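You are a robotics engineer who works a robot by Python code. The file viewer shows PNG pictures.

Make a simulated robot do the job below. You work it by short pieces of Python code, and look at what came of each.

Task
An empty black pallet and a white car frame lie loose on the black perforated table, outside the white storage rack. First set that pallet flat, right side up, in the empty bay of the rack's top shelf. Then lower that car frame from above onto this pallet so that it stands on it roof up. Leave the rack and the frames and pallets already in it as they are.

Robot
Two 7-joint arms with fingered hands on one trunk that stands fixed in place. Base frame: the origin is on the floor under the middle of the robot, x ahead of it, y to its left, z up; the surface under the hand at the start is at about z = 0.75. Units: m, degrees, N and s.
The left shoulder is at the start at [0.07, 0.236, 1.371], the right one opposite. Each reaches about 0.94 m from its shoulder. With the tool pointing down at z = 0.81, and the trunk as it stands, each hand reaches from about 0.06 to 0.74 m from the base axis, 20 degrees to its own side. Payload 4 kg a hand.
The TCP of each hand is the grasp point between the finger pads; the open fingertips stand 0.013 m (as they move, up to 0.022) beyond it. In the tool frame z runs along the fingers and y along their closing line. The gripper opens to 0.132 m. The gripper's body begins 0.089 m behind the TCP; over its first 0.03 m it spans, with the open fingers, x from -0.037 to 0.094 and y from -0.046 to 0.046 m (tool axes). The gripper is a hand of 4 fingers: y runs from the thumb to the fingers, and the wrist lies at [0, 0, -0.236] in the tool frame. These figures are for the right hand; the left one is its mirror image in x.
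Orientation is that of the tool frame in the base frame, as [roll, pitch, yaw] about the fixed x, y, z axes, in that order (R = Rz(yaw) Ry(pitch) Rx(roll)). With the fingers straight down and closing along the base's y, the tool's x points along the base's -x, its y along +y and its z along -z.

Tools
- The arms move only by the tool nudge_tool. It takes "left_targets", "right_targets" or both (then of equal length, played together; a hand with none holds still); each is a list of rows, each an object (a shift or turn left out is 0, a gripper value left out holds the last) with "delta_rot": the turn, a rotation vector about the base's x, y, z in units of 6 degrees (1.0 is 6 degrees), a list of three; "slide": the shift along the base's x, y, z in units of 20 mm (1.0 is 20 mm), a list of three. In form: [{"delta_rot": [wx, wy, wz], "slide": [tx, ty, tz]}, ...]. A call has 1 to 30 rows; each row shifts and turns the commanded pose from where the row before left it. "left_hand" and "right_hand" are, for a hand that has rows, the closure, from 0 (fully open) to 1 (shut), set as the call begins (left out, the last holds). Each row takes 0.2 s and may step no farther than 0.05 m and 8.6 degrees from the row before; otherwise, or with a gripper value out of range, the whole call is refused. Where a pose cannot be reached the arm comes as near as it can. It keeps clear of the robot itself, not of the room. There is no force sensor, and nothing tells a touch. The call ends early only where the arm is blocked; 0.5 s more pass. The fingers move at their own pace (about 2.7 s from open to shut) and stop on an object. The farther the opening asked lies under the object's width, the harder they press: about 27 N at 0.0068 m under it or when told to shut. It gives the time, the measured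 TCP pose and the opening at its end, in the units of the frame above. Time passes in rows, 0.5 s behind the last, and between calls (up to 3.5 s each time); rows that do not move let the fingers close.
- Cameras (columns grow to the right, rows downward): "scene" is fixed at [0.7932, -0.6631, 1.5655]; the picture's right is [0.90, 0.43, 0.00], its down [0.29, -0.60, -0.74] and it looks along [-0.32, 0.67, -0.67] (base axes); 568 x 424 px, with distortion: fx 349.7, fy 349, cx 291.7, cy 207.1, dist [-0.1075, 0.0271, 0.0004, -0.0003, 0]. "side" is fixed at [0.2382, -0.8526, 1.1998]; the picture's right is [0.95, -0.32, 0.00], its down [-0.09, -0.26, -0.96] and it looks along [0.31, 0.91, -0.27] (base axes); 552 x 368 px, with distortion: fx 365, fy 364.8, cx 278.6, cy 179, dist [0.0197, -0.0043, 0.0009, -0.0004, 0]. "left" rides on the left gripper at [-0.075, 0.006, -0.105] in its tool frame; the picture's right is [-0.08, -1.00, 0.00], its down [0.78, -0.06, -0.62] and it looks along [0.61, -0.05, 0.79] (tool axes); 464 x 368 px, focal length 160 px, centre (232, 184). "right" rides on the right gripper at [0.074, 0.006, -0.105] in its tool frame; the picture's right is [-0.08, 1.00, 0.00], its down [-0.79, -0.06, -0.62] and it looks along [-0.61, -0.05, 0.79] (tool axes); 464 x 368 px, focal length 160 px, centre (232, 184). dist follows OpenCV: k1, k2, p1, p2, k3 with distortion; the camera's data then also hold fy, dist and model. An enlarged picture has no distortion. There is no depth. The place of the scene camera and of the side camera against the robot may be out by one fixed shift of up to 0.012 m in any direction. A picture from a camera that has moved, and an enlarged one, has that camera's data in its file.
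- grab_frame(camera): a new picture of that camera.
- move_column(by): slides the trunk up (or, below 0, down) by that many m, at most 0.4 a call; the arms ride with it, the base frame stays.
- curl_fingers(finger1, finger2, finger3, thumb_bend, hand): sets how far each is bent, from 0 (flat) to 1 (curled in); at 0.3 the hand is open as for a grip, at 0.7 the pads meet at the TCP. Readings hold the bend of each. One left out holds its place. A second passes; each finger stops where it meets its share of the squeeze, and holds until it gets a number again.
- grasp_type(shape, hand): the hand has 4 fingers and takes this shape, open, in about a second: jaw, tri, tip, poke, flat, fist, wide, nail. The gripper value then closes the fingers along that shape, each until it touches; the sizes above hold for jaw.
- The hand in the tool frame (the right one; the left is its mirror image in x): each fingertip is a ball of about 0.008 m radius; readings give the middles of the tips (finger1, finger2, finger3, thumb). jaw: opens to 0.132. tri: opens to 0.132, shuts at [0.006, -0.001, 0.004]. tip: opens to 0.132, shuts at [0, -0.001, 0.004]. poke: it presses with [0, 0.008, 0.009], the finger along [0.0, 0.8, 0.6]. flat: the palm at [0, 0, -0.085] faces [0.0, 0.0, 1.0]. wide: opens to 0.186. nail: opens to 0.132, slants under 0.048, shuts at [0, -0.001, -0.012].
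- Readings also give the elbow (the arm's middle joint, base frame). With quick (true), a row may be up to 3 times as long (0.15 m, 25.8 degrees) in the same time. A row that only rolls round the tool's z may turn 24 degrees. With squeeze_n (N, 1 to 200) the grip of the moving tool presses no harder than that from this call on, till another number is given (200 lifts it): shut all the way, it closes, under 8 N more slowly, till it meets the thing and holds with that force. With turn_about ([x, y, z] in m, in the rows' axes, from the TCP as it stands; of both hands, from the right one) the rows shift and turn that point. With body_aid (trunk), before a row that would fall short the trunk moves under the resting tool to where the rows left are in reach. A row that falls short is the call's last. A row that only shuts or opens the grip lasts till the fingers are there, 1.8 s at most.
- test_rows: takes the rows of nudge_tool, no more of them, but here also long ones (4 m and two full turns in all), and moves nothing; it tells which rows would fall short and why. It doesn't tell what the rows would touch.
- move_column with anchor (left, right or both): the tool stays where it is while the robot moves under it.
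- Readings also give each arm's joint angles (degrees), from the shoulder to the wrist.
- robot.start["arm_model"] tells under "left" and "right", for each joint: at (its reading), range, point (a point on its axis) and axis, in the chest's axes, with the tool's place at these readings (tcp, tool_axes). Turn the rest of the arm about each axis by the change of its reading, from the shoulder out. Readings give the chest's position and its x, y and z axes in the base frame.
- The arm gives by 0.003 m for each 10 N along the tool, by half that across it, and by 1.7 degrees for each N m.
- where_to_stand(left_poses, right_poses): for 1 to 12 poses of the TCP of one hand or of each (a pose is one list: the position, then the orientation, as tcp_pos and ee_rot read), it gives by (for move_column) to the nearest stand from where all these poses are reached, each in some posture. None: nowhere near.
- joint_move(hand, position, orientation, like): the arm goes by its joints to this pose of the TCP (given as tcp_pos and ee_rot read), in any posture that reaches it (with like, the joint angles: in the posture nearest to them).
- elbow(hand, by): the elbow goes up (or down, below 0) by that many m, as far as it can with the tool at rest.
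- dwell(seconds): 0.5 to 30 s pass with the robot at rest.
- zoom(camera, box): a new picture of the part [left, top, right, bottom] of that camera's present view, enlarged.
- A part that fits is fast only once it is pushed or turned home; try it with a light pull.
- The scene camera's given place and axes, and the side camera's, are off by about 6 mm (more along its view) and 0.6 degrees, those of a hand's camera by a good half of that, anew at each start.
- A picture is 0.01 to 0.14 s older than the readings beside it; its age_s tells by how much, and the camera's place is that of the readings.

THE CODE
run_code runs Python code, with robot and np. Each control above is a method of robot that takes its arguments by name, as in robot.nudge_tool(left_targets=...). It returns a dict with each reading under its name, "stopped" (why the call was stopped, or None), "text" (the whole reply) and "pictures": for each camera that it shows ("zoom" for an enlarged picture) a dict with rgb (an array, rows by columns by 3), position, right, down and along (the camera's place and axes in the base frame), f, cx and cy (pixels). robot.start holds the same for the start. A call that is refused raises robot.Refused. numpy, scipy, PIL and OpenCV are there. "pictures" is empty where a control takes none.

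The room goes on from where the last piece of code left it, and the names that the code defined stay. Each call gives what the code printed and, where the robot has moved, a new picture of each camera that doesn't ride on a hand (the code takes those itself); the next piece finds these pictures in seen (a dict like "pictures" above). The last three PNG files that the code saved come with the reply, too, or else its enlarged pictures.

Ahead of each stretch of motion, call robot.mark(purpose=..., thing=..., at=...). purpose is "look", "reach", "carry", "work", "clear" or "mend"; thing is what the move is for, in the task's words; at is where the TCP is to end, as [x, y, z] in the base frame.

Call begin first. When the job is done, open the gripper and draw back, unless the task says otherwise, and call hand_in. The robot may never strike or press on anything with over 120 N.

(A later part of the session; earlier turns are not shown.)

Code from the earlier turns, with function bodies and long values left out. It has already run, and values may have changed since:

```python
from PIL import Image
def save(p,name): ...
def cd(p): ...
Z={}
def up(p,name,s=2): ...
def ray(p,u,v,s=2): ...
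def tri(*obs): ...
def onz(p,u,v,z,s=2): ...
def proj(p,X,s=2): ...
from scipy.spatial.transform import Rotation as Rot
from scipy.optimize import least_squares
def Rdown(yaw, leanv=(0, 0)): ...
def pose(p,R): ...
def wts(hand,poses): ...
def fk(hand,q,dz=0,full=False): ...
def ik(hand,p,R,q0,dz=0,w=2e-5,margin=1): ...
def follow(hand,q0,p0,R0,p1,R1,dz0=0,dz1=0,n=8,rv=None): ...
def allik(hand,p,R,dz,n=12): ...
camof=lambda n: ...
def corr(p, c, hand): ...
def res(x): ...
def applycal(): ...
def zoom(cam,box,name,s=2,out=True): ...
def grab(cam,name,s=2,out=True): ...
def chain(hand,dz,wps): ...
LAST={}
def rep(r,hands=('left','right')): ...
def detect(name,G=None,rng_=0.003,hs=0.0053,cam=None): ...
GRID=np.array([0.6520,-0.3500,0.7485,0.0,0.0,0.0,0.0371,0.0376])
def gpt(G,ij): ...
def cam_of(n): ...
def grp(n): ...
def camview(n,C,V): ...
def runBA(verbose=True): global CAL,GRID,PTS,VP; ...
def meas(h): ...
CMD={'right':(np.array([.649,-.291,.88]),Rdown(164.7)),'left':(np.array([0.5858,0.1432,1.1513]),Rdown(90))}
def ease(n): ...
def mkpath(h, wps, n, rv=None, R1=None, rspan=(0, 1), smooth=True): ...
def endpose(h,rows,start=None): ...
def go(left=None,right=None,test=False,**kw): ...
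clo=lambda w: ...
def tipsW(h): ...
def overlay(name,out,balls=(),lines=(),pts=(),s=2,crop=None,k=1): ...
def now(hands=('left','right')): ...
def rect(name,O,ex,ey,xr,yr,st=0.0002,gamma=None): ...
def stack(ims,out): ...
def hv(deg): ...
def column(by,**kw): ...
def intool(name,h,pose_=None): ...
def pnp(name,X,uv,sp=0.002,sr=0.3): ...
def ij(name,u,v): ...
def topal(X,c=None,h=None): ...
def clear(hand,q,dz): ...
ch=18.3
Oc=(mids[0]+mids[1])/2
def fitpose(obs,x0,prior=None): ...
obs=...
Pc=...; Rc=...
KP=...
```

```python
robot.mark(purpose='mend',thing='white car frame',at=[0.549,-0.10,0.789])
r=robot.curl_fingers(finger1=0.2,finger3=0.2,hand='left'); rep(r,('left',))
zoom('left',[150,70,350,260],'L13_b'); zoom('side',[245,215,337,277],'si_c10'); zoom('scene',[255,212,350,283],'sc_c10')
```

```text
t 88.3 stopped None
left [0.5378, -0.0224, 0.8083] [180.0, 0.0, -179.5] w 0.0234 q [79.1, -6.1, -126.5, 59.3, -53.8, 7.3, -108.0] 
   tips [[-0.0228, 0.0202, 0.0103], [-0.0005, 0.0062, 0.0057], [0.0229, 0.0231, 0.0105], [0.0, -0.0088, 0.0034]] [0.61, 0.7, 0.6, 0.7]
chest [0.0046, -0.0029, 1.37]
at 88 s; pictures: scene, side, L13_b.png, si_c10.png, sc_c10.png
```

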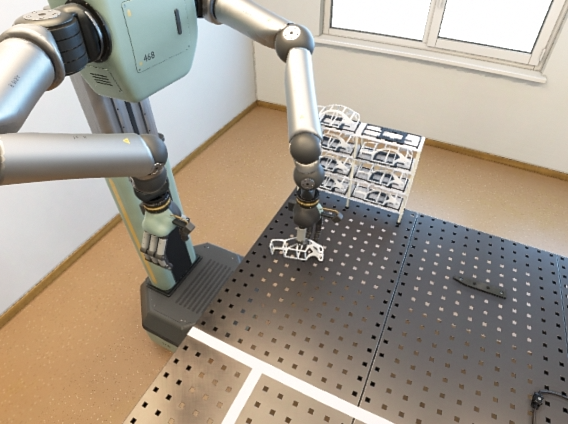

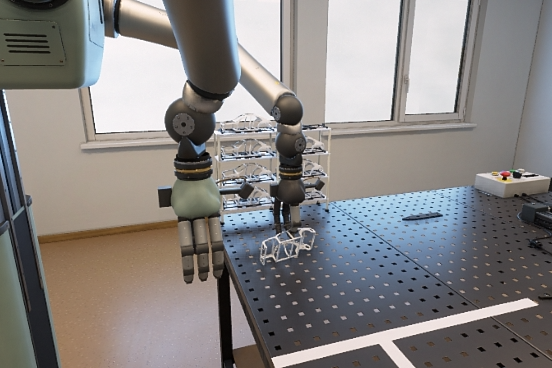

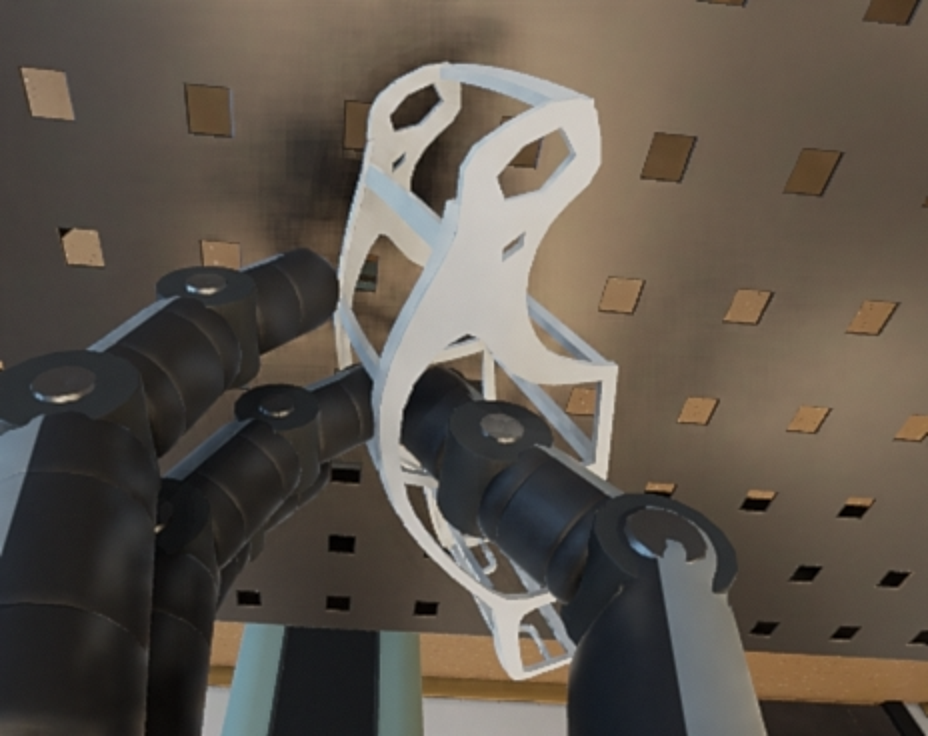

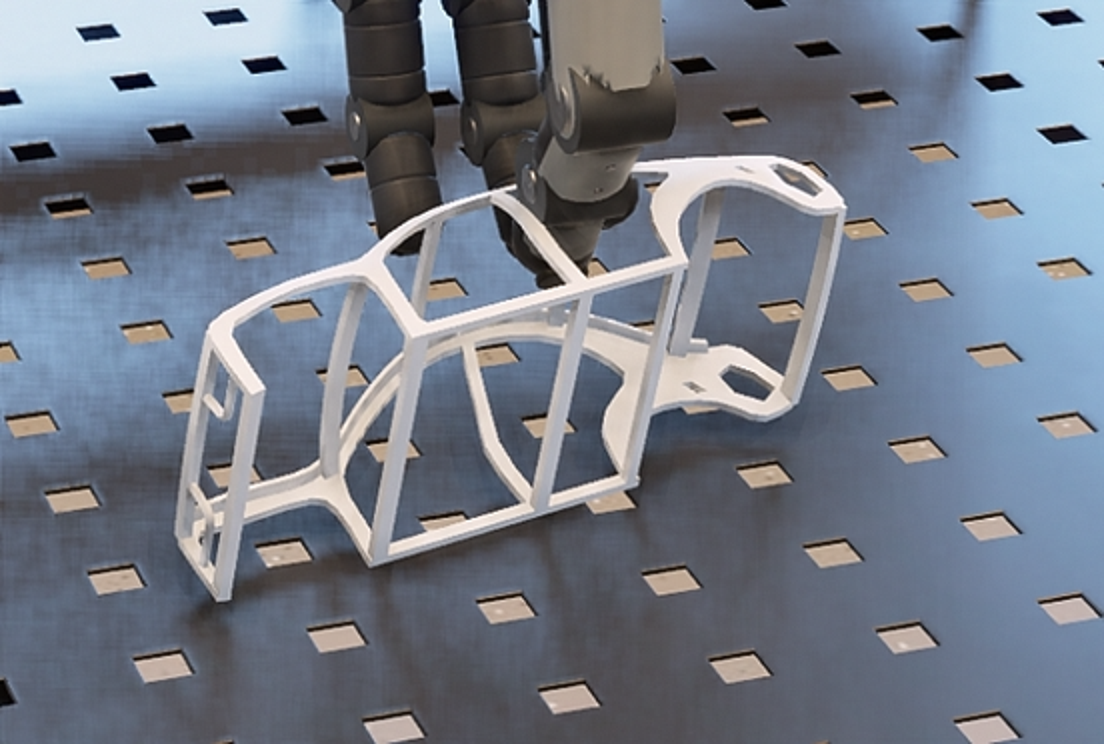

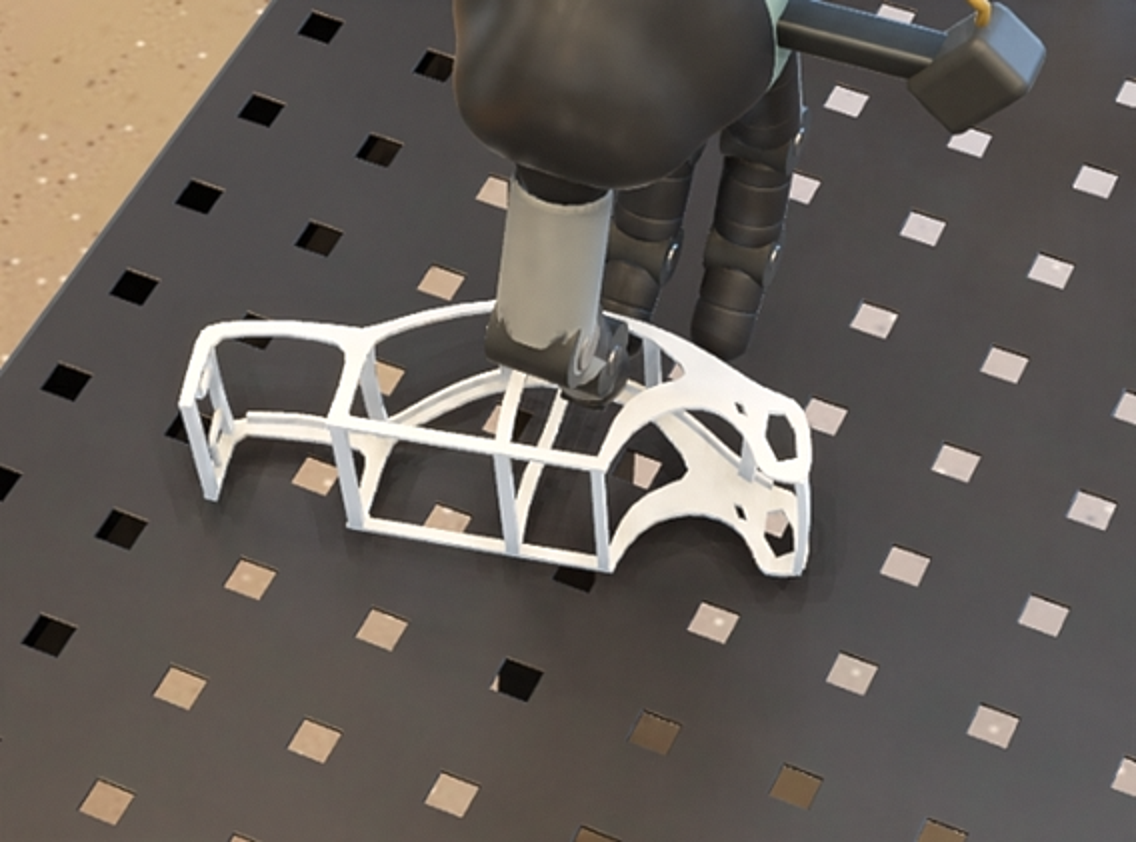

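```python
zoom('left',[100,70,340,260],'L13_b'); zoom('side',[245,215,337,277],'si_c10'); zoom('scene',[255,212,350,283],'sc_c10')
```

```text
at 88 s; pictures: L13_b.png, si_c10.png, sc_c10.png
```

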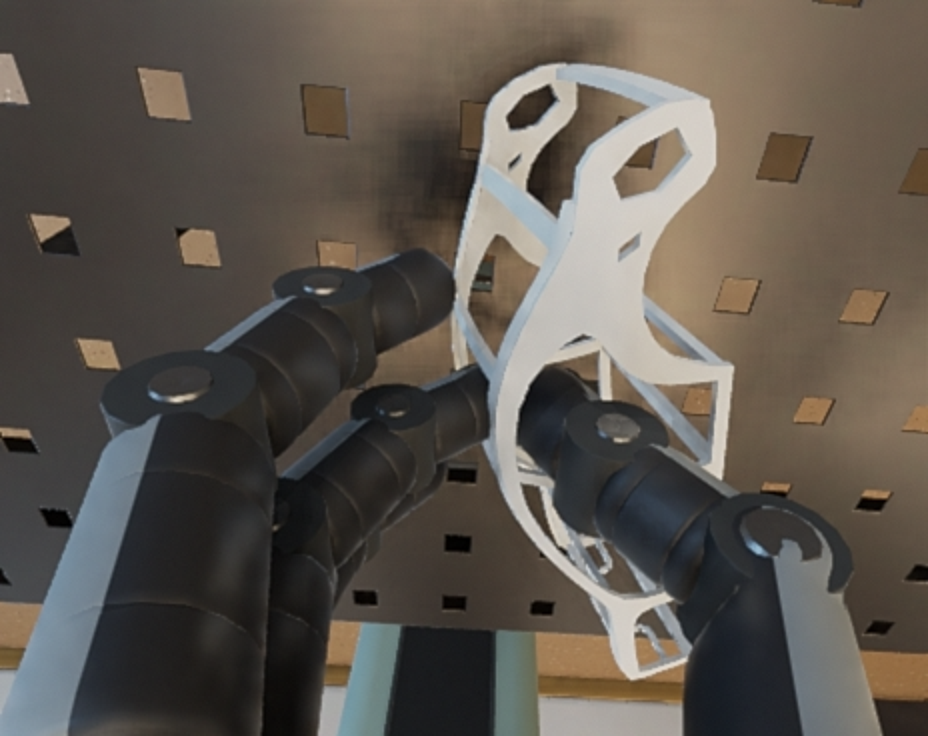

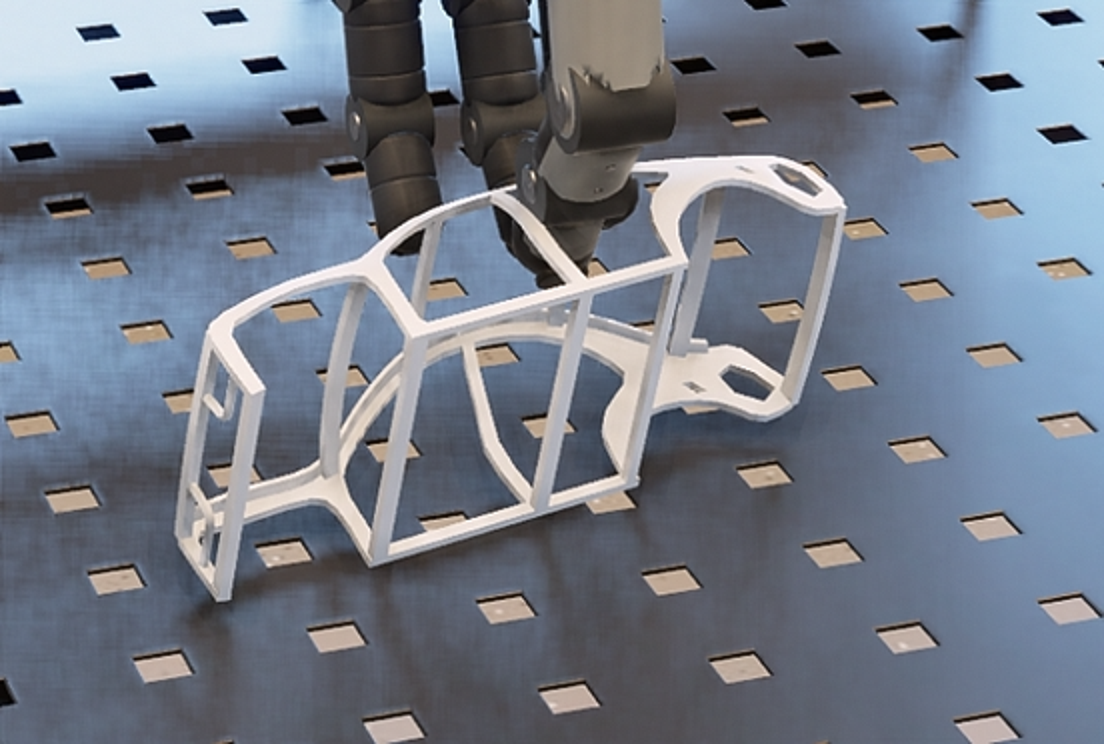

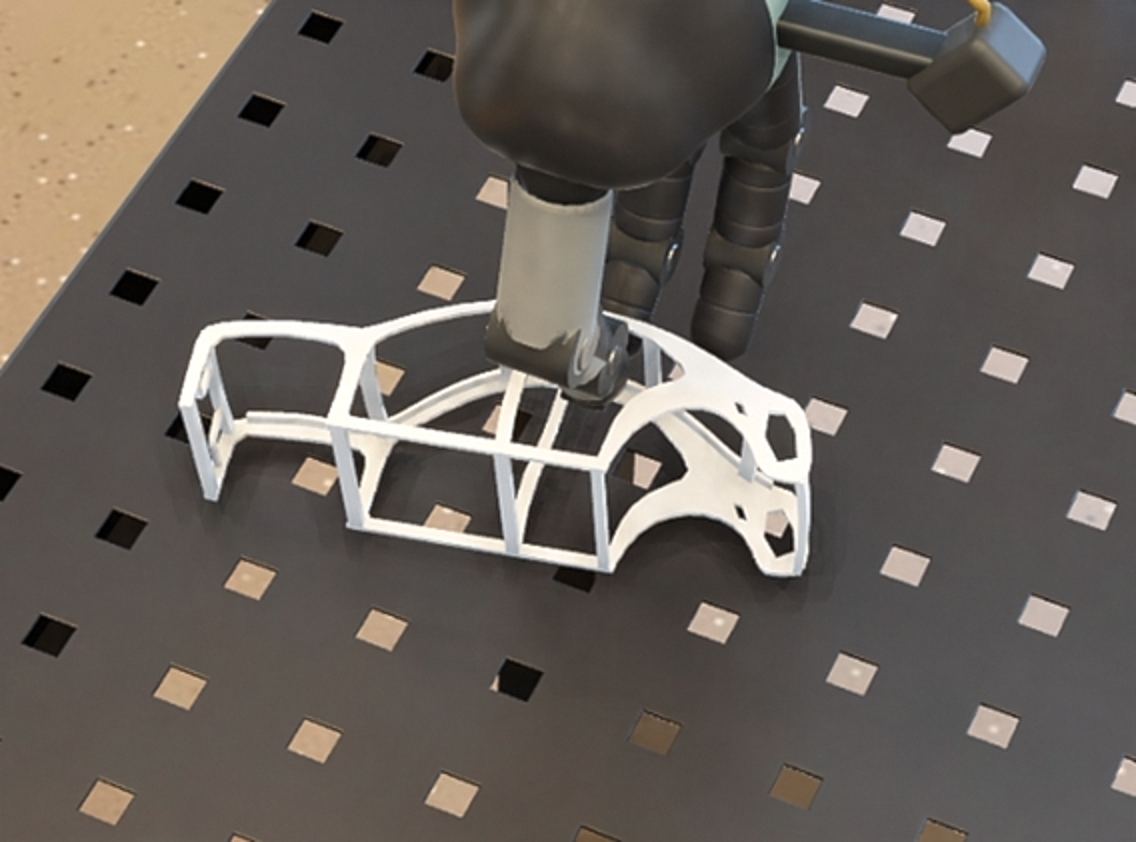

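```python
obs=[((52.6,31.3,0),'si_c10',412,337),((52.6,31.3,0),'sc_c10',329,424),((-14.9,31.3,0),'si_c10',688,264),((-14.9,31.3,0),'sc_c10',605,470),((-14.9,31.3,0),'L13_b',734,367),
((52.6,-31.3,0),'si_c10',371,567),((52.6,-31.3,0),'sc_c10',349,527),((-14.9,-31.3,0),'si_c10',638,484),((-14.9,-31.3,0),'sc_c10',611,572),
((89.5,28,0),'si_c10',252,394),((89.5,28,0),'sc_c10',180,402),((89.5,-28,0),'si_c10',217,601),((89.5,-28,0),'sc_c10',205,499)]
Pc,Rc=fitpose(obs,np.r_[Pc,Rc.as_rotvec()]); print(Pc,Rc.as_euler('xyz',degrees=True))
for k,m in KP.items(): print(k,(Pc+Rc.apply(np.array(m)/1000)).round(4))
T=tipsW('left'); print('tips in car',(Rc.inv().apply(T-Pc)*1000).round(1))
roll,_,hd=Rc.as_euler('xyz',degrees=True)
piv=Pc+Rc.apply([-0.006,-0.0313,0]); axl=hv(hd); rail=Pc+Rc.apply([-0.006,0.0205,0.0445]); print('rail',rail,'tcp-rail',meas('left')[0]-rail)
for dlt in np.linspace(0,roll,8): print(round(dlt),(piv+Rot.from_rotvec(-axl*np.radians(dlt)).apply(rail-piv)).round(4))
```

```text
rms 1.42 max 3.1
[ 0.5391 -0.0594  0.7808] [  73.6934    0.2365 -167.3031]
sillF_lo [ 0.4859 -0.0623  0.7505]
sillR_lo [ 0.5518 -0.0475  0.7508]
front_lo [ 0.4501 -0.0714  0.7536]
sillF_up [ 0.4896 -0.0795  0.8106]
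sillR_up [ 0.5554 -0.0647  0.8109]
Bmid_lo [ 0.523  -0.0333  0.7566]
rail_up [ 0.5369 -0.0233  0.8137]
rail_lo [ 0.5345 -0.0114  0.7724]
com [ 0.5266 -0.0406  0.7869]
arch_lo [ 0.5618 -0.0235  0.7569]
rear_lo [ 0.596  -0.0294  0.7557]
tips in car [[-33.5   2.   54. ]
 [ -8.8   9.   46.7]
 [ 10.5  -1.5  66. ]
 [ -5.1  15.3  33.4]]
rail [ 0.5367 -0.022   0.813 ] tcp-rail [ 0.0011 -0.0004 -0.0047]
0 [ 0.5367 -0.022   0.813 ]
11 [ 0.5393 -0.0336  0.8171]
21 [ 0.542  -0.0457  0.819 ]
32 [ 0.5447 -0.0579  0.8185]
42 [ 0.5474 -0.0698  0.8158]
53 [ 0.55   -0.0811  0.8109]
63 [ 0.5523 -0.0913  0.804 ]
74 [ 0.5542 -0.1001  0.7953]
at 88 s; pictures: none, as the robot has not moved
```

```python
def arcrows(d0,d1,n,yaw=0,dz=0):
    S=ease(n); P_=np.array([piv+Rot.from_rotvec(-axl*np.radians(d0+(d1-d0)*s)).apply(rail-piv)+[0,0,dz*s] for s in S])
    return [{'slide':((P_[i+1]-P_[i])/0.02).tolist(),'delta_rot':[0,0,yaw/6/n]} for i in range(n)]
r=go(left=arcrows(0,38,11,yaw=10,dz=-0.0008))
zoom('left',[100,70,360,275],'L14_b'); zoom('side',[250,218,342,280],'si_c11'); zoom('scene',[255,216,350,287],'sc_c11')
```

```text
t 91.0 stopped None
left [0.5484, -0.067, 0.8108] [180.0, -0.2, -169.1] w 0.0642 q [75.9, -14.4, -125.3, 45.4, -57.3, 11.0, -101.8] 
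   tips [[-0.024, 0.0655, 0.007], [-0.0005, 0.0062, 0.0057], [0.0227, 0.0686, 0.007], [0.0, -0.0088, 0.0034]] [0.34, 0.7, 0.34, 0.7]
chest [0.0064, -0.0021, 1.3681]
  cmd [ 0.5491 -0.0683  0.8131] err mm [-0.7  1.3 -2.3] deg [-0.04  0.2   0.3 ]
at 91 s; pictures: scene, side, L14_b.png, si_c11.png, sc_c11.png
```

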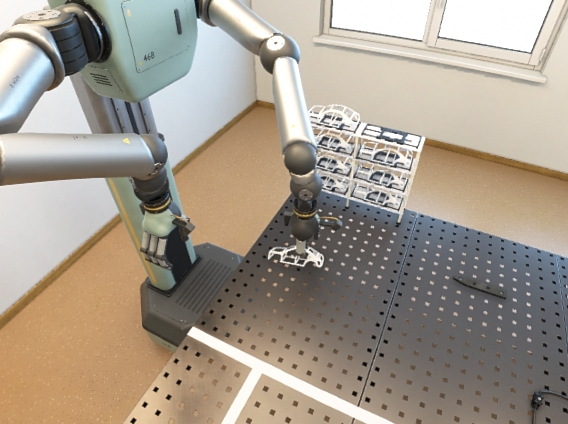

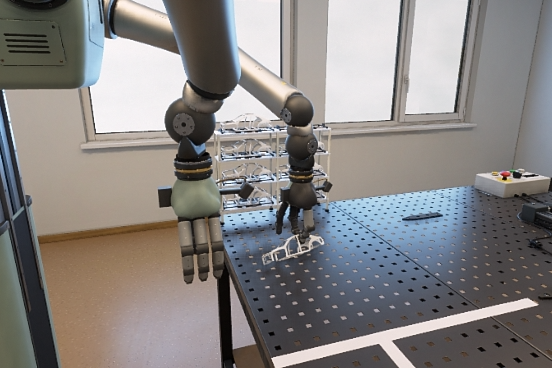

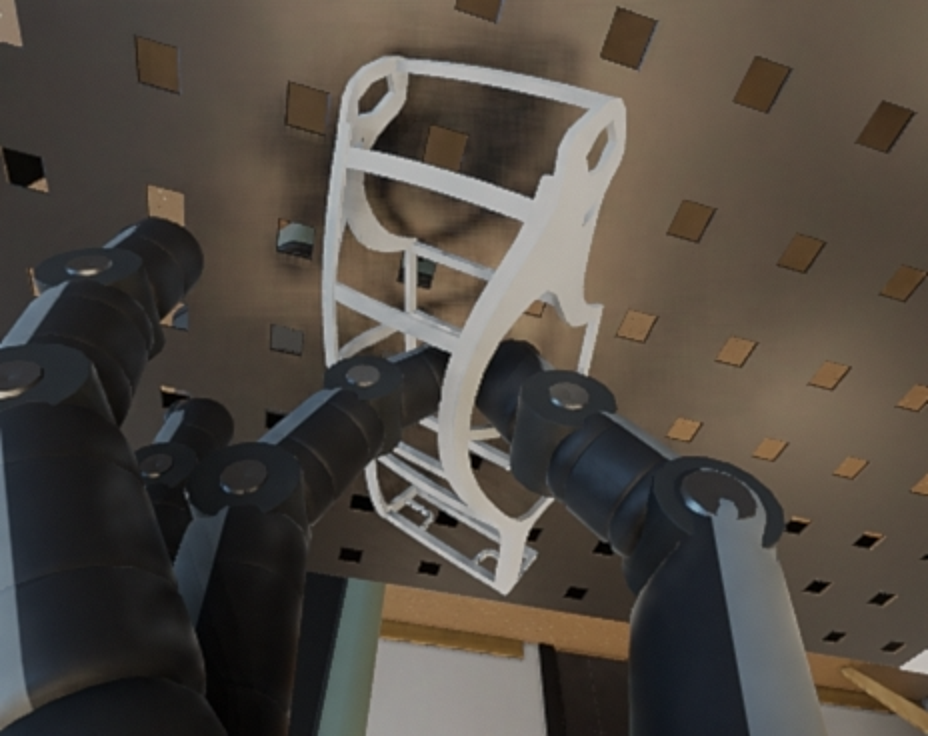

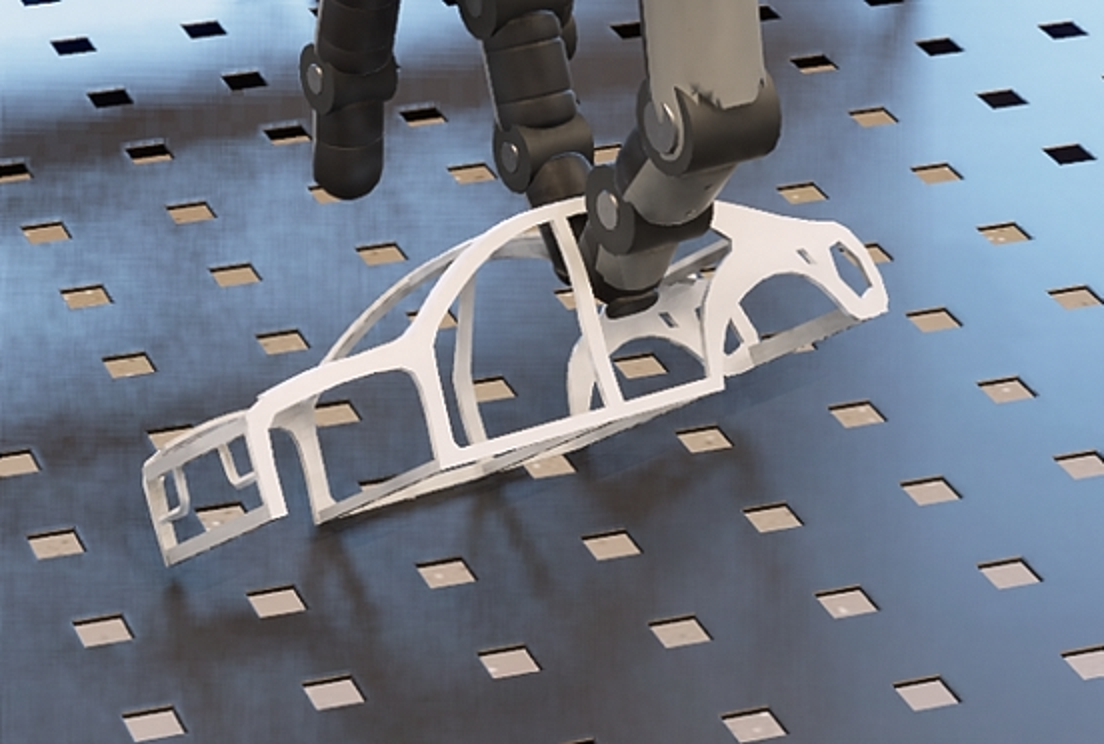

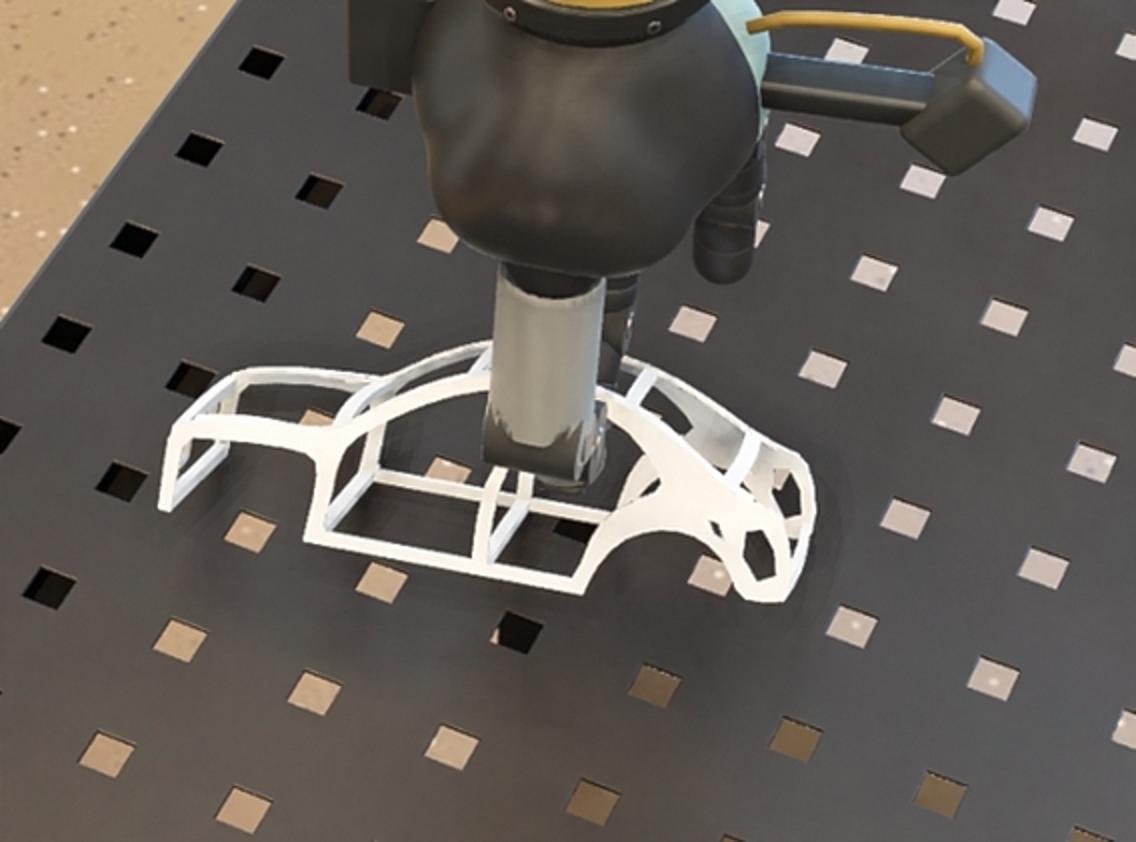

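```python
obs=[((52.6,31.3,0),'si_c11',442,469),((52.6,31.3,0),'sc_c11',304,540),((-14.9,31.3,0),'si_c11',723,390),((-14.9,31.3,0),'sc_c11',583,595),((-14.9,31.3,0),'L14_b',603,306),
((52.6,-31.3,0),'si_c11',316,524),((89.5,28,0),'si_c11',273,519),((89.5,28,0),'sc_c11',159,510),((89.5,-28,0),'si_c11',166,567),((-14.9,-31.3,0),'L14_b',409,238)]
Pc,Rc=fitpose(obs,np.r_[Pc,(Rot.from_euler('z',193,degrees=True)*Rot.from_euler('x',35,degrees=True)).as_rotvec()]); print(Pc,Rc.as_euler('xyz',degrees=True))
for k,m in KP.items(): print(k,(Pc+Rc.apply(np.array(m)/1000)).round(4))
T=tipsW('left'); print('tips in car',(Rc.inv().apply(T-Pc)*1000).round(1))
roll,_,hd=Rc.as_euler('xyz',degrees=True)
piv=Pc+Rc.apply([-0.006,-0.0313,0]); axl=hv(hd); rail=Pc+Rc.apply([-0.006,0.0205,0.0445]); print('piv',piv,'rail',rail,'tcp-rail',meas('left')[0]-rail)
rows=arcrows(0,roll,10,dz=-0.0005); print(endpose('left',rows)[0]); go(left=rows,test=True)
```

```text
rms 2.14 max 6.5
[ 0.5443 -0.0741  0.7688] [  35.0616    0.1715 -168.0373]
sillF_lo [ 0.4876 -0.0599  0.7507]
sillR_lo [ 0.5536 -0.0459  0.7509]
front_lo [ 0.452  -0.0702  0.7525]
sillF_up [ 0.4981 -0.1101  0.7867]
sillR_up [ 0.5641 -0.0961  0.7869]
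Bmid_lo [ 0.5267 -0.0393  0.768 ]
rail_up [ 0.5485 -0.0657  0.8168]
rail_lo [ 0.5413 -0.0312  0.7921]
com [ 0.5338 -0.0634  0.7868]
arch_lo [ 0.5657 -0.0303  0.7688]
rear_lo [ 0.599  -0.033   0.7597]
tips in car [[-30.8 -38.2  69.3]
 [ -6.2  10.8  36.7]
 [ 15.9 -41.3  71.9]
 [ -5.4  24.4  30. ]]
piv [ 0.5449 -0.0478  0.7509] rail [ 0.5482 -0.0643  0.8171] tcp-rail [ 0.0002 -0.0027 -0.0063]
[ 0.5564 -0.1025  0.7909]
left_targets 10 max step 0.0057 0.0
left hand would fall short: row 9 (row 9: the arm would meet the robot's body; short by 0.004 m and 0.0 degrees; the last pose is in reach with the trunk moved by -0.05 m; with body_aid the robot looks for a place from which the rows are in reach)
left fingertips at the last pose, as now bent (base frame): [[0.565, -0.032, 0.784], [0.554, -0.095, 0.785], [0.52, -0.039, 0.784], [0.556, -0.11, 0.787]]
at 91 s; pictures: scene, side
```

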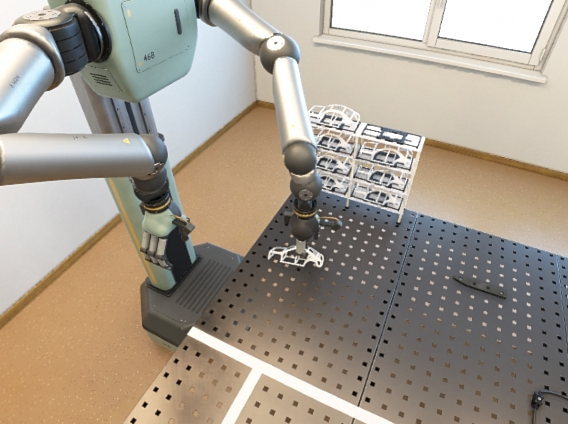

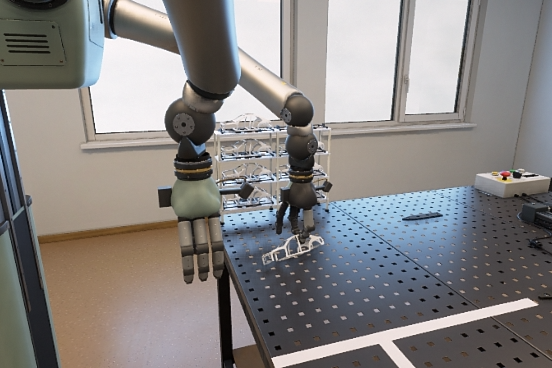

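```python
for ax_,ay_ in[(-2,-2),(-3,-3),(-3,-5)]:
    rows=arcrows(0,roll,10,dz=-0.0005)
    for k in range(6): rows[k]['delta_rot']=[ax_/36,ay_/36,0]
    print(ax_,ay_); go(left=rows,test=True)
```

```text
-2 -2
left_targets 10 max step 0.0057 0.5
every row is in reach
left fingertips at the last pose, as now bent (base frame): [[0.565, -0.032, 0.782], [0.554, -0.096, 0.785], [0.52, -0.039, 0.78], [0.557, -0.11, 0.787]]
-3 -3
left_targets 10 max step 0.0057 0.7
every row is in reach
left fingertips at the last pose, as now bent (base frame): [[0.566, -0.033, 0.781], [0.554, -0.096, 0.784], [0.52, -0.039, 0.779], [0.557, -0.11, 0.787]]
-3 -5
left_targets 10 max step 0.0057 1.0
every row is in reach
left fingertips at the last pose, as now bent (base frame): [[0.566, -0.033, 0.781], [0.554, -0.096, 0.784], [0.52, -0.039, 0.778], [0.557, -0.11, 0.787]]
at 91 s; pictures: scene, side
```

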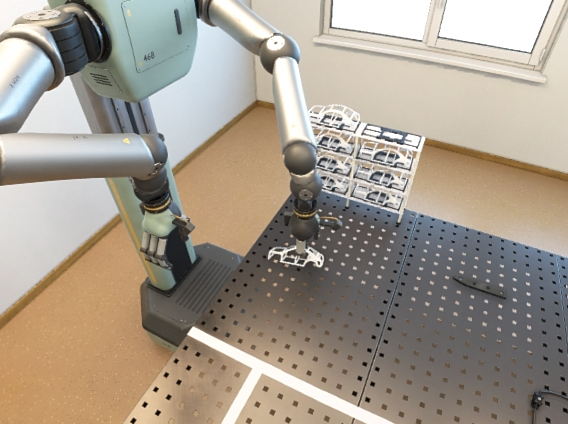

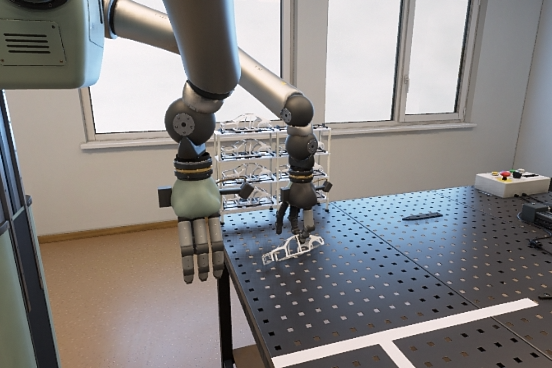

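```python
rows=arcrows(0,roll,10,dz=0.0)
for k in range(6): rows[k]['delta_rot']=[-2/36,-2/36,0]
r=go(left=rows)
zoom('left',[100,70,360,275],'L15_b'); zoom('side',[253,222,345,284],'si_c12'); zoom('scene',[255,222,350,293],'sc_c12')
```

```text
t 94.2 stopped None
left [0.5538, -0.0998, 0.7916] [-177.6, 1.6, -169.2] w 0.0806 q [69.1, -21.2, -125.6, 30.5, -55.6, 11.2, -107.3] 
   tips [[-0.0231, 0.084, -0.0002], [-0.0005, 0.0062, 0.0057], [0.0227, 0.0792, 0.0026], [0.0, -0.0088, 0.0034]] [0.21, 0.7, 0.25, 0.7]
chest [0.0041, -0.0028, 1.371]
  cmd [ 0.5564 -0.1025  0.7914] err mm [-2.6  2.7  0.2] deg [-0.06 -0.01  0.17]
at 94 s; pictures: scene, side, L15_b.png, si_c12.png, sc_c12.png
```

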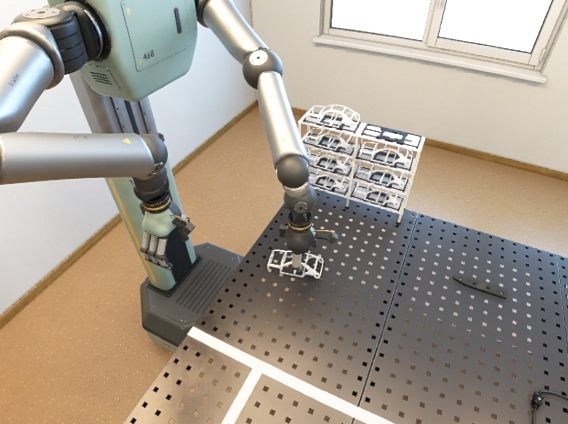

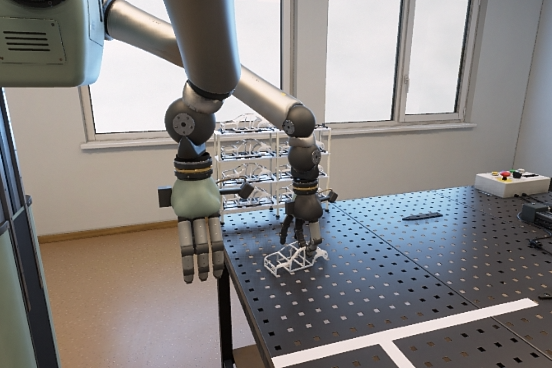

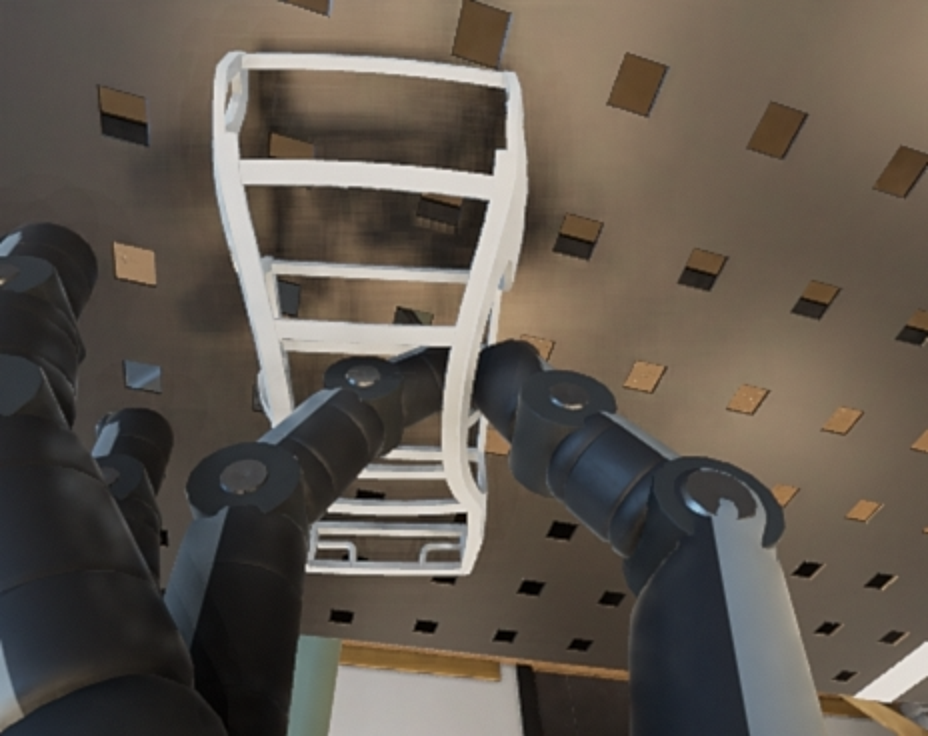

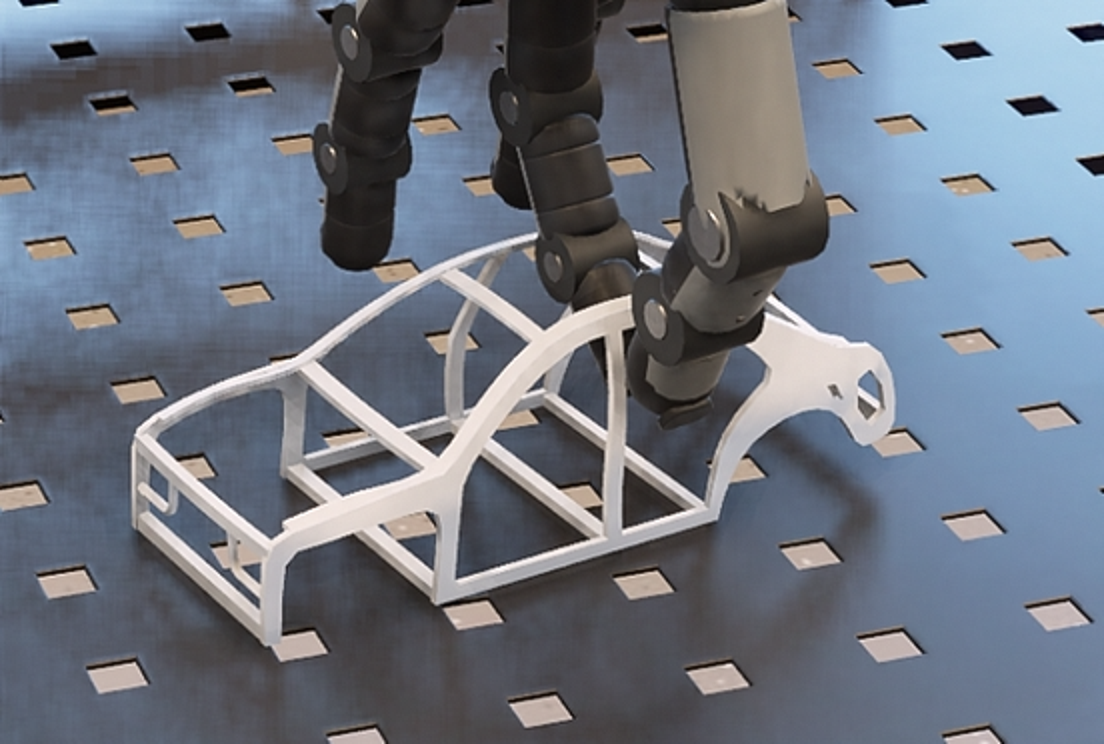

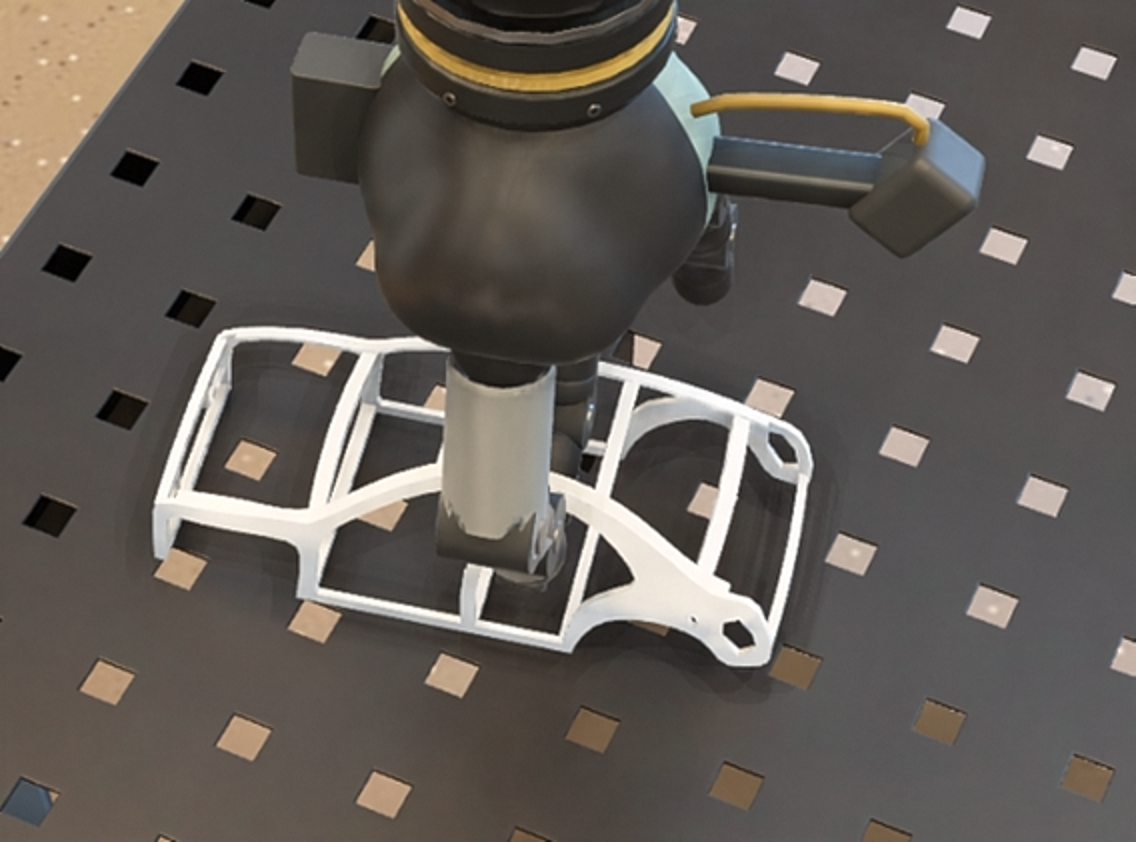

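```python
obs=[((52.6,31.3,0),'si_c12',436,604),((52.6,31.3,0),'sc_c12',298,598),((-14.9,31.3,0),'si_c12',718,519),((-14.9,31.3,0),'sc_c12',572,653),
((89.5,28,0),'si_c12',266,646),((89.5,28,0),'sc_c12',154,557),((89.5,-28,0),'si_c12',133,528),((52.6,-31.3,0),'si_c12',280,476),((-14.9,-31.3,0),'L15_b',263,256)]
Pc,Rc=fitpose(obs,np.r_[Pc,(Rot.from_euler('z',192,degrees=True)).as_rotvec()]); print(Pc,Rc.as_euler('xyz',degrees=True))
T=tipsW('left'); print('tips in car',(Rc.inv().apply(T-Pc)*1000).round(1))
# lower edge of the near roof rail: intersect rays from two cameras along the edge (level frame seen earlier)
def edgepts(n1,pts1,n2,pts2,O,h):
    pts2=np.array(pts2,float); t=np.linspace(0,1,400); L=np.r_[0,np.cumsum(np.linalg.norm(np.diff(pts2,axis=0),axis=1))];L/=L[-1]
    from scipy.interpolate import CubicSpline
    c2=CubicSpline(L,pts2)(t)
    for a in pts1:
        best=min((tri((n1,*a),(n2,*b)) for b in c2),key=lambda z:z[1][0]); print(topal(best[0],O,h),round(best[1][0]*1000,2))
for n,box in(('si_car',(430,230,850,420)),('sc_car',(230,300,650,490))):
    im=Image.fromarray(np.asarray(Z[n]['rgb']).astype(np.uint8)); im=im.crop([b//2 for b in box]).resize((1260,570),Image.BICUBIC); im.save('e_'+n+'.png')
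```

```text
rms 3.5 max 12.8
[ 0.5461 -0.0795  0.7506] [   0.8795   -0.0604 -168.2747]
tips in car [[-27.9 -61.5  39.3]
 [ -4.2  16.   34.8]
 [ 17.8 -57.4  35.3]
 [ -3.4  30.9  37.5]]
at 94 s; pictures: e_si_car.png, e_sc_car.png
```

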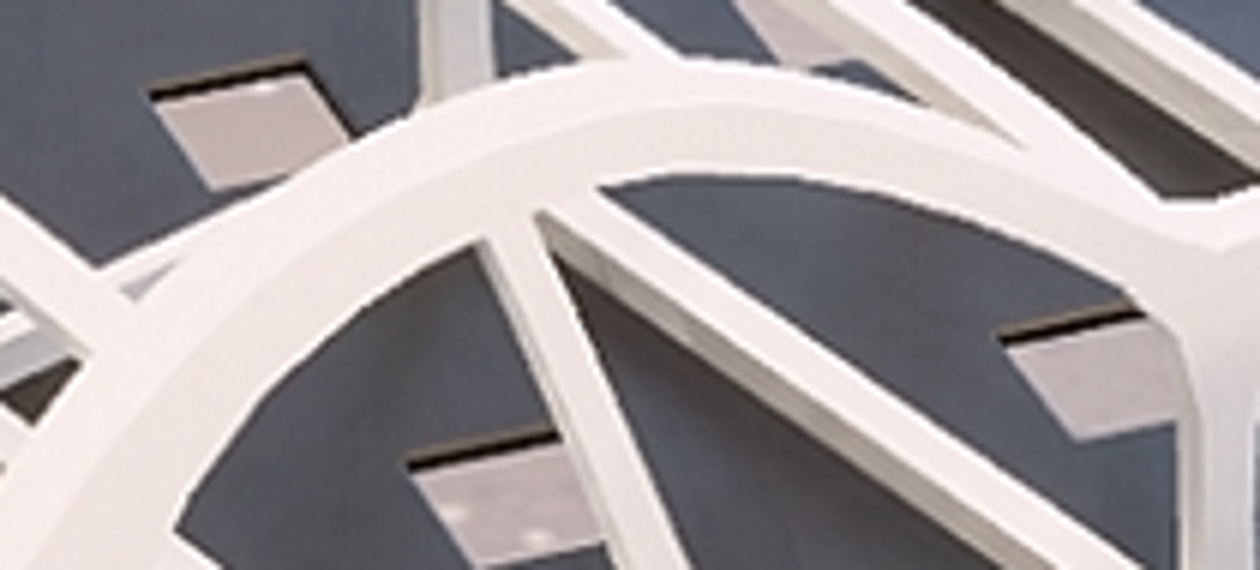

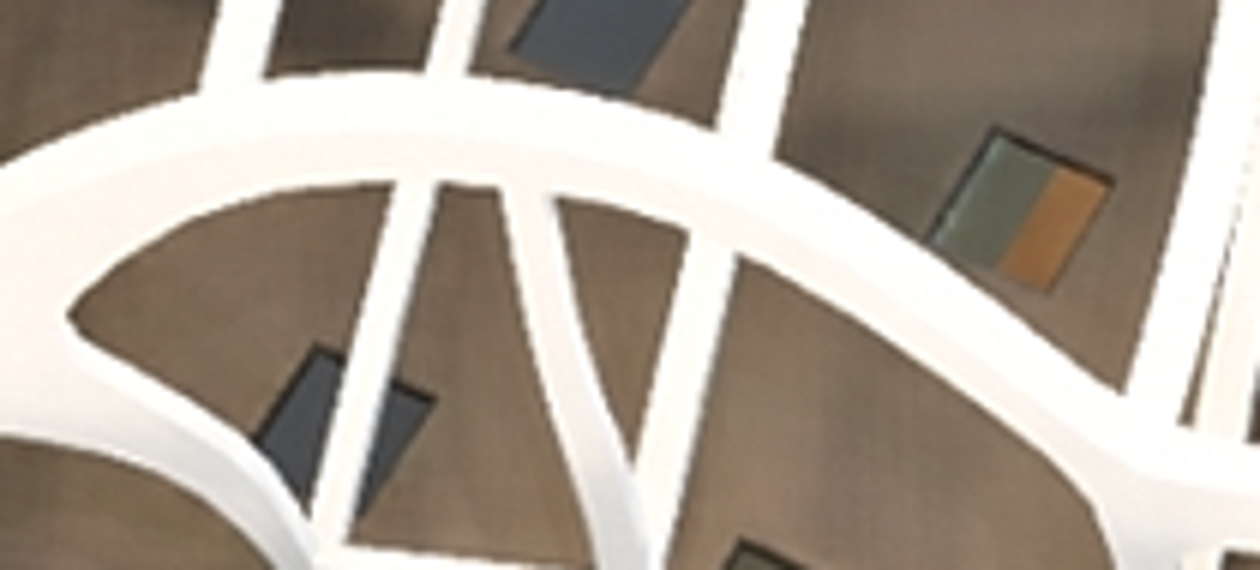

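```python
cv=lambda P,o:[(o[0]+(x+0.5)/3-0.5,o[1]+(y+0.5)/3-0.5) for x,y in P]
A=cv([(188,497),(260,405),(360,316),(430,264),(478,238),(540,207),(600,186),(680,175),(790,176),(880,191),(980,222),(1070,261),(1140,308)],(430,230))
Bq=cv([(68,315),(125,263),(190,220),(280,191),(390,181),(500,187),(560,196),(688,231),(738,254),(830,305),(940,378),(1040,455),(1095,510)],(230,300))
edgepts('si_car',A,'sc_car',Bq,Oc,ch)
print('upper edge of the outer face')
A=cv([(230,330),(330,245),(430,180),(530,135),(630,108),(730,100),(830,110),(930,138)],(430,230))
Bq=cv([(0,215),(100,170),(200,143),(330,128),(450,128),(570,143),(700,180),(800,225),(900,285),(1000,355)],(230,300))
edgepts('si_car',A,'sc_car',Bq,Oc,ch)
```

```text
[-13.8 -17.5  32.1] 0.0
[-14.  -23.   40.8] 0.0
[ -6.7 -22.5  42.7] 0.01
[-18.  -39.7  60. ] 0.0
[  1.4 -22.7  44.2] 0.0
[-18.7 -48.1  68.1] 0.0
[  9.6 -23.1  44.1] 0.0
[ 15.2 -23.4  42.6] 0.01
[ 22.  -24.7  40.5] 0.03
[ 27.4 -26.   38.1] 0.0
[ 33.5 -27.6  34.6] 0.0
[ 39.  -29.   30.7] 0.01
[ 43.3 -30.2  26.7] 0.01
upper edge of the outer face
[-27.1 -35.1  57.4] 0.0
[ -6.  -19.3  44.9] 0.0
[  0.7 -19.7  46.3] 0.01
[  7.5 -19.9  46.3] 0.01
[ 14.1 -20.6  45.7] 0.0
[ 20.5 -21.6  44.1] 0.02
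[ 26.6 -22.9  41.7] 0.0
[ 32.7 -24.4  38.3] 0.01
at 94 s; pictures: none, as the robot has not moved
```

```python
Oc3=np.array([Pc[0],Pc[1],GRID[2]]); ch3=191.7
def onplane(n,u,v,P0,nrm):
    o,d=ray(n,u,v); return o+d*((P0-o)@nrm)/(d@nrm)
print('f2 joint',topal(onplane('si_c12',553,268,Oc3+0.005*hv(ch3),hv(ch3)),Oc3,ch3),'f2 mid joint',topal(onplane('si_c12',509,104,Oc3+0.006*hv(ch3),hv(ch3)),Oc3,ch3))
rt=hv(ch3-90)  # toward the frame's far side
c=CMD['left'][0]
rows=mkpath('left',[c+0.004*rt+[0,0,0.0003],c+0.018*rt+[0,0,0.021],c+0.020*rt+[0,0,0.034]],9,smooth=False)
go(left=rows,test=True)
```

```text
f2 joint [ 5.  -0.  49.3] f2 mid joint [  6.  -16.   80.4]
left_targets 9 max step 0.0064 0.0
every row is in reach
left fingertips at the last pose, as now bent (base frame): [[0.558, 0.005, 0.823], [0.55, -0.076, 0.819], [0.513, -0.007, 0.819], [0.552, -0.091, 0.822]]
at 94 s; pictures: scene, side
```

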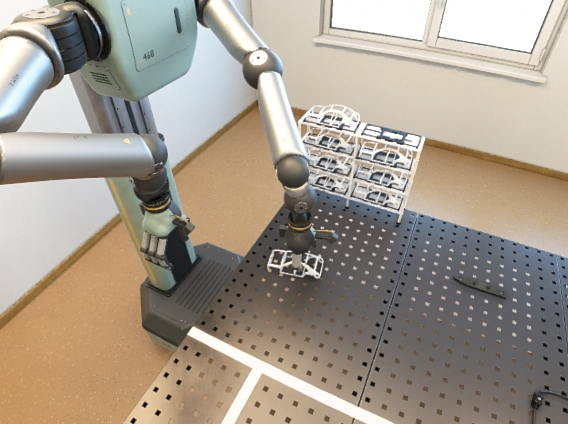

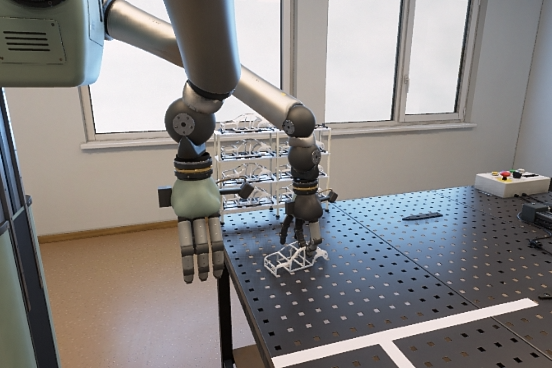

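```python
r=robot.curl_fingers(thumb_bend=0.44,hand='left'); rep(r,('left',))
th=LAST['left_fingertips'][3][1]; print('thumb y',th)
if th<-0.016:
    r=go(left=rows)
zoom('left',[100,70,360,275],'L16_b'); zoom('side',[253,222,345,284],'si_c13'); zoom('scene',[255,222,350,293],'sc_c13')
```

```text
t 95.5 stopped None
left [0.5535, -0.1003, 0.7916] [-177.6, 1.6, -169.2] w 0.0998 q [69.1, -21.3, -125.6, 30.5, -55.6, 11.2, -107.3] 
   tips [[-0.0227, 0.0842, -0.0001], [-0.0001, 0.0056, 0.006], [0.0227, 0.0792, 0.0026], [0.0, -0.0271, 0.0058]] [0.19, 0.71, 0.25, 0.63]
chest [0.004, -0.0031, 1.371]
thumb y -0.0271
t 98.4 stopped None
left [0.5506, -0.0827, 0.8244] [-177.6, 1.5, -169.3] w 0.1244 q [75.5, -12.4, -119.5, 48.4, -58.0, 4.8, -102.9] 
   tips [[-0.0227, 0.0842, -0.0001], [-0.0001, 0.0056, 0.006], [0.0227, 0.0792, 0.0026], [0.0007, -0.0517, 0.0041]] [0.19, 0.71, 0.25, 0.45]
chest [0.0042, -0.0029, 1.371]
  cmd [ 0.5523 -0.0829  0.8254] err mm [-1.7  0.2 -1. ] deg [-0.08  0.08  0.07]
at 98 s; pictures: scene, side, L16_b.png, si_c13.png, sc_c13.png
```

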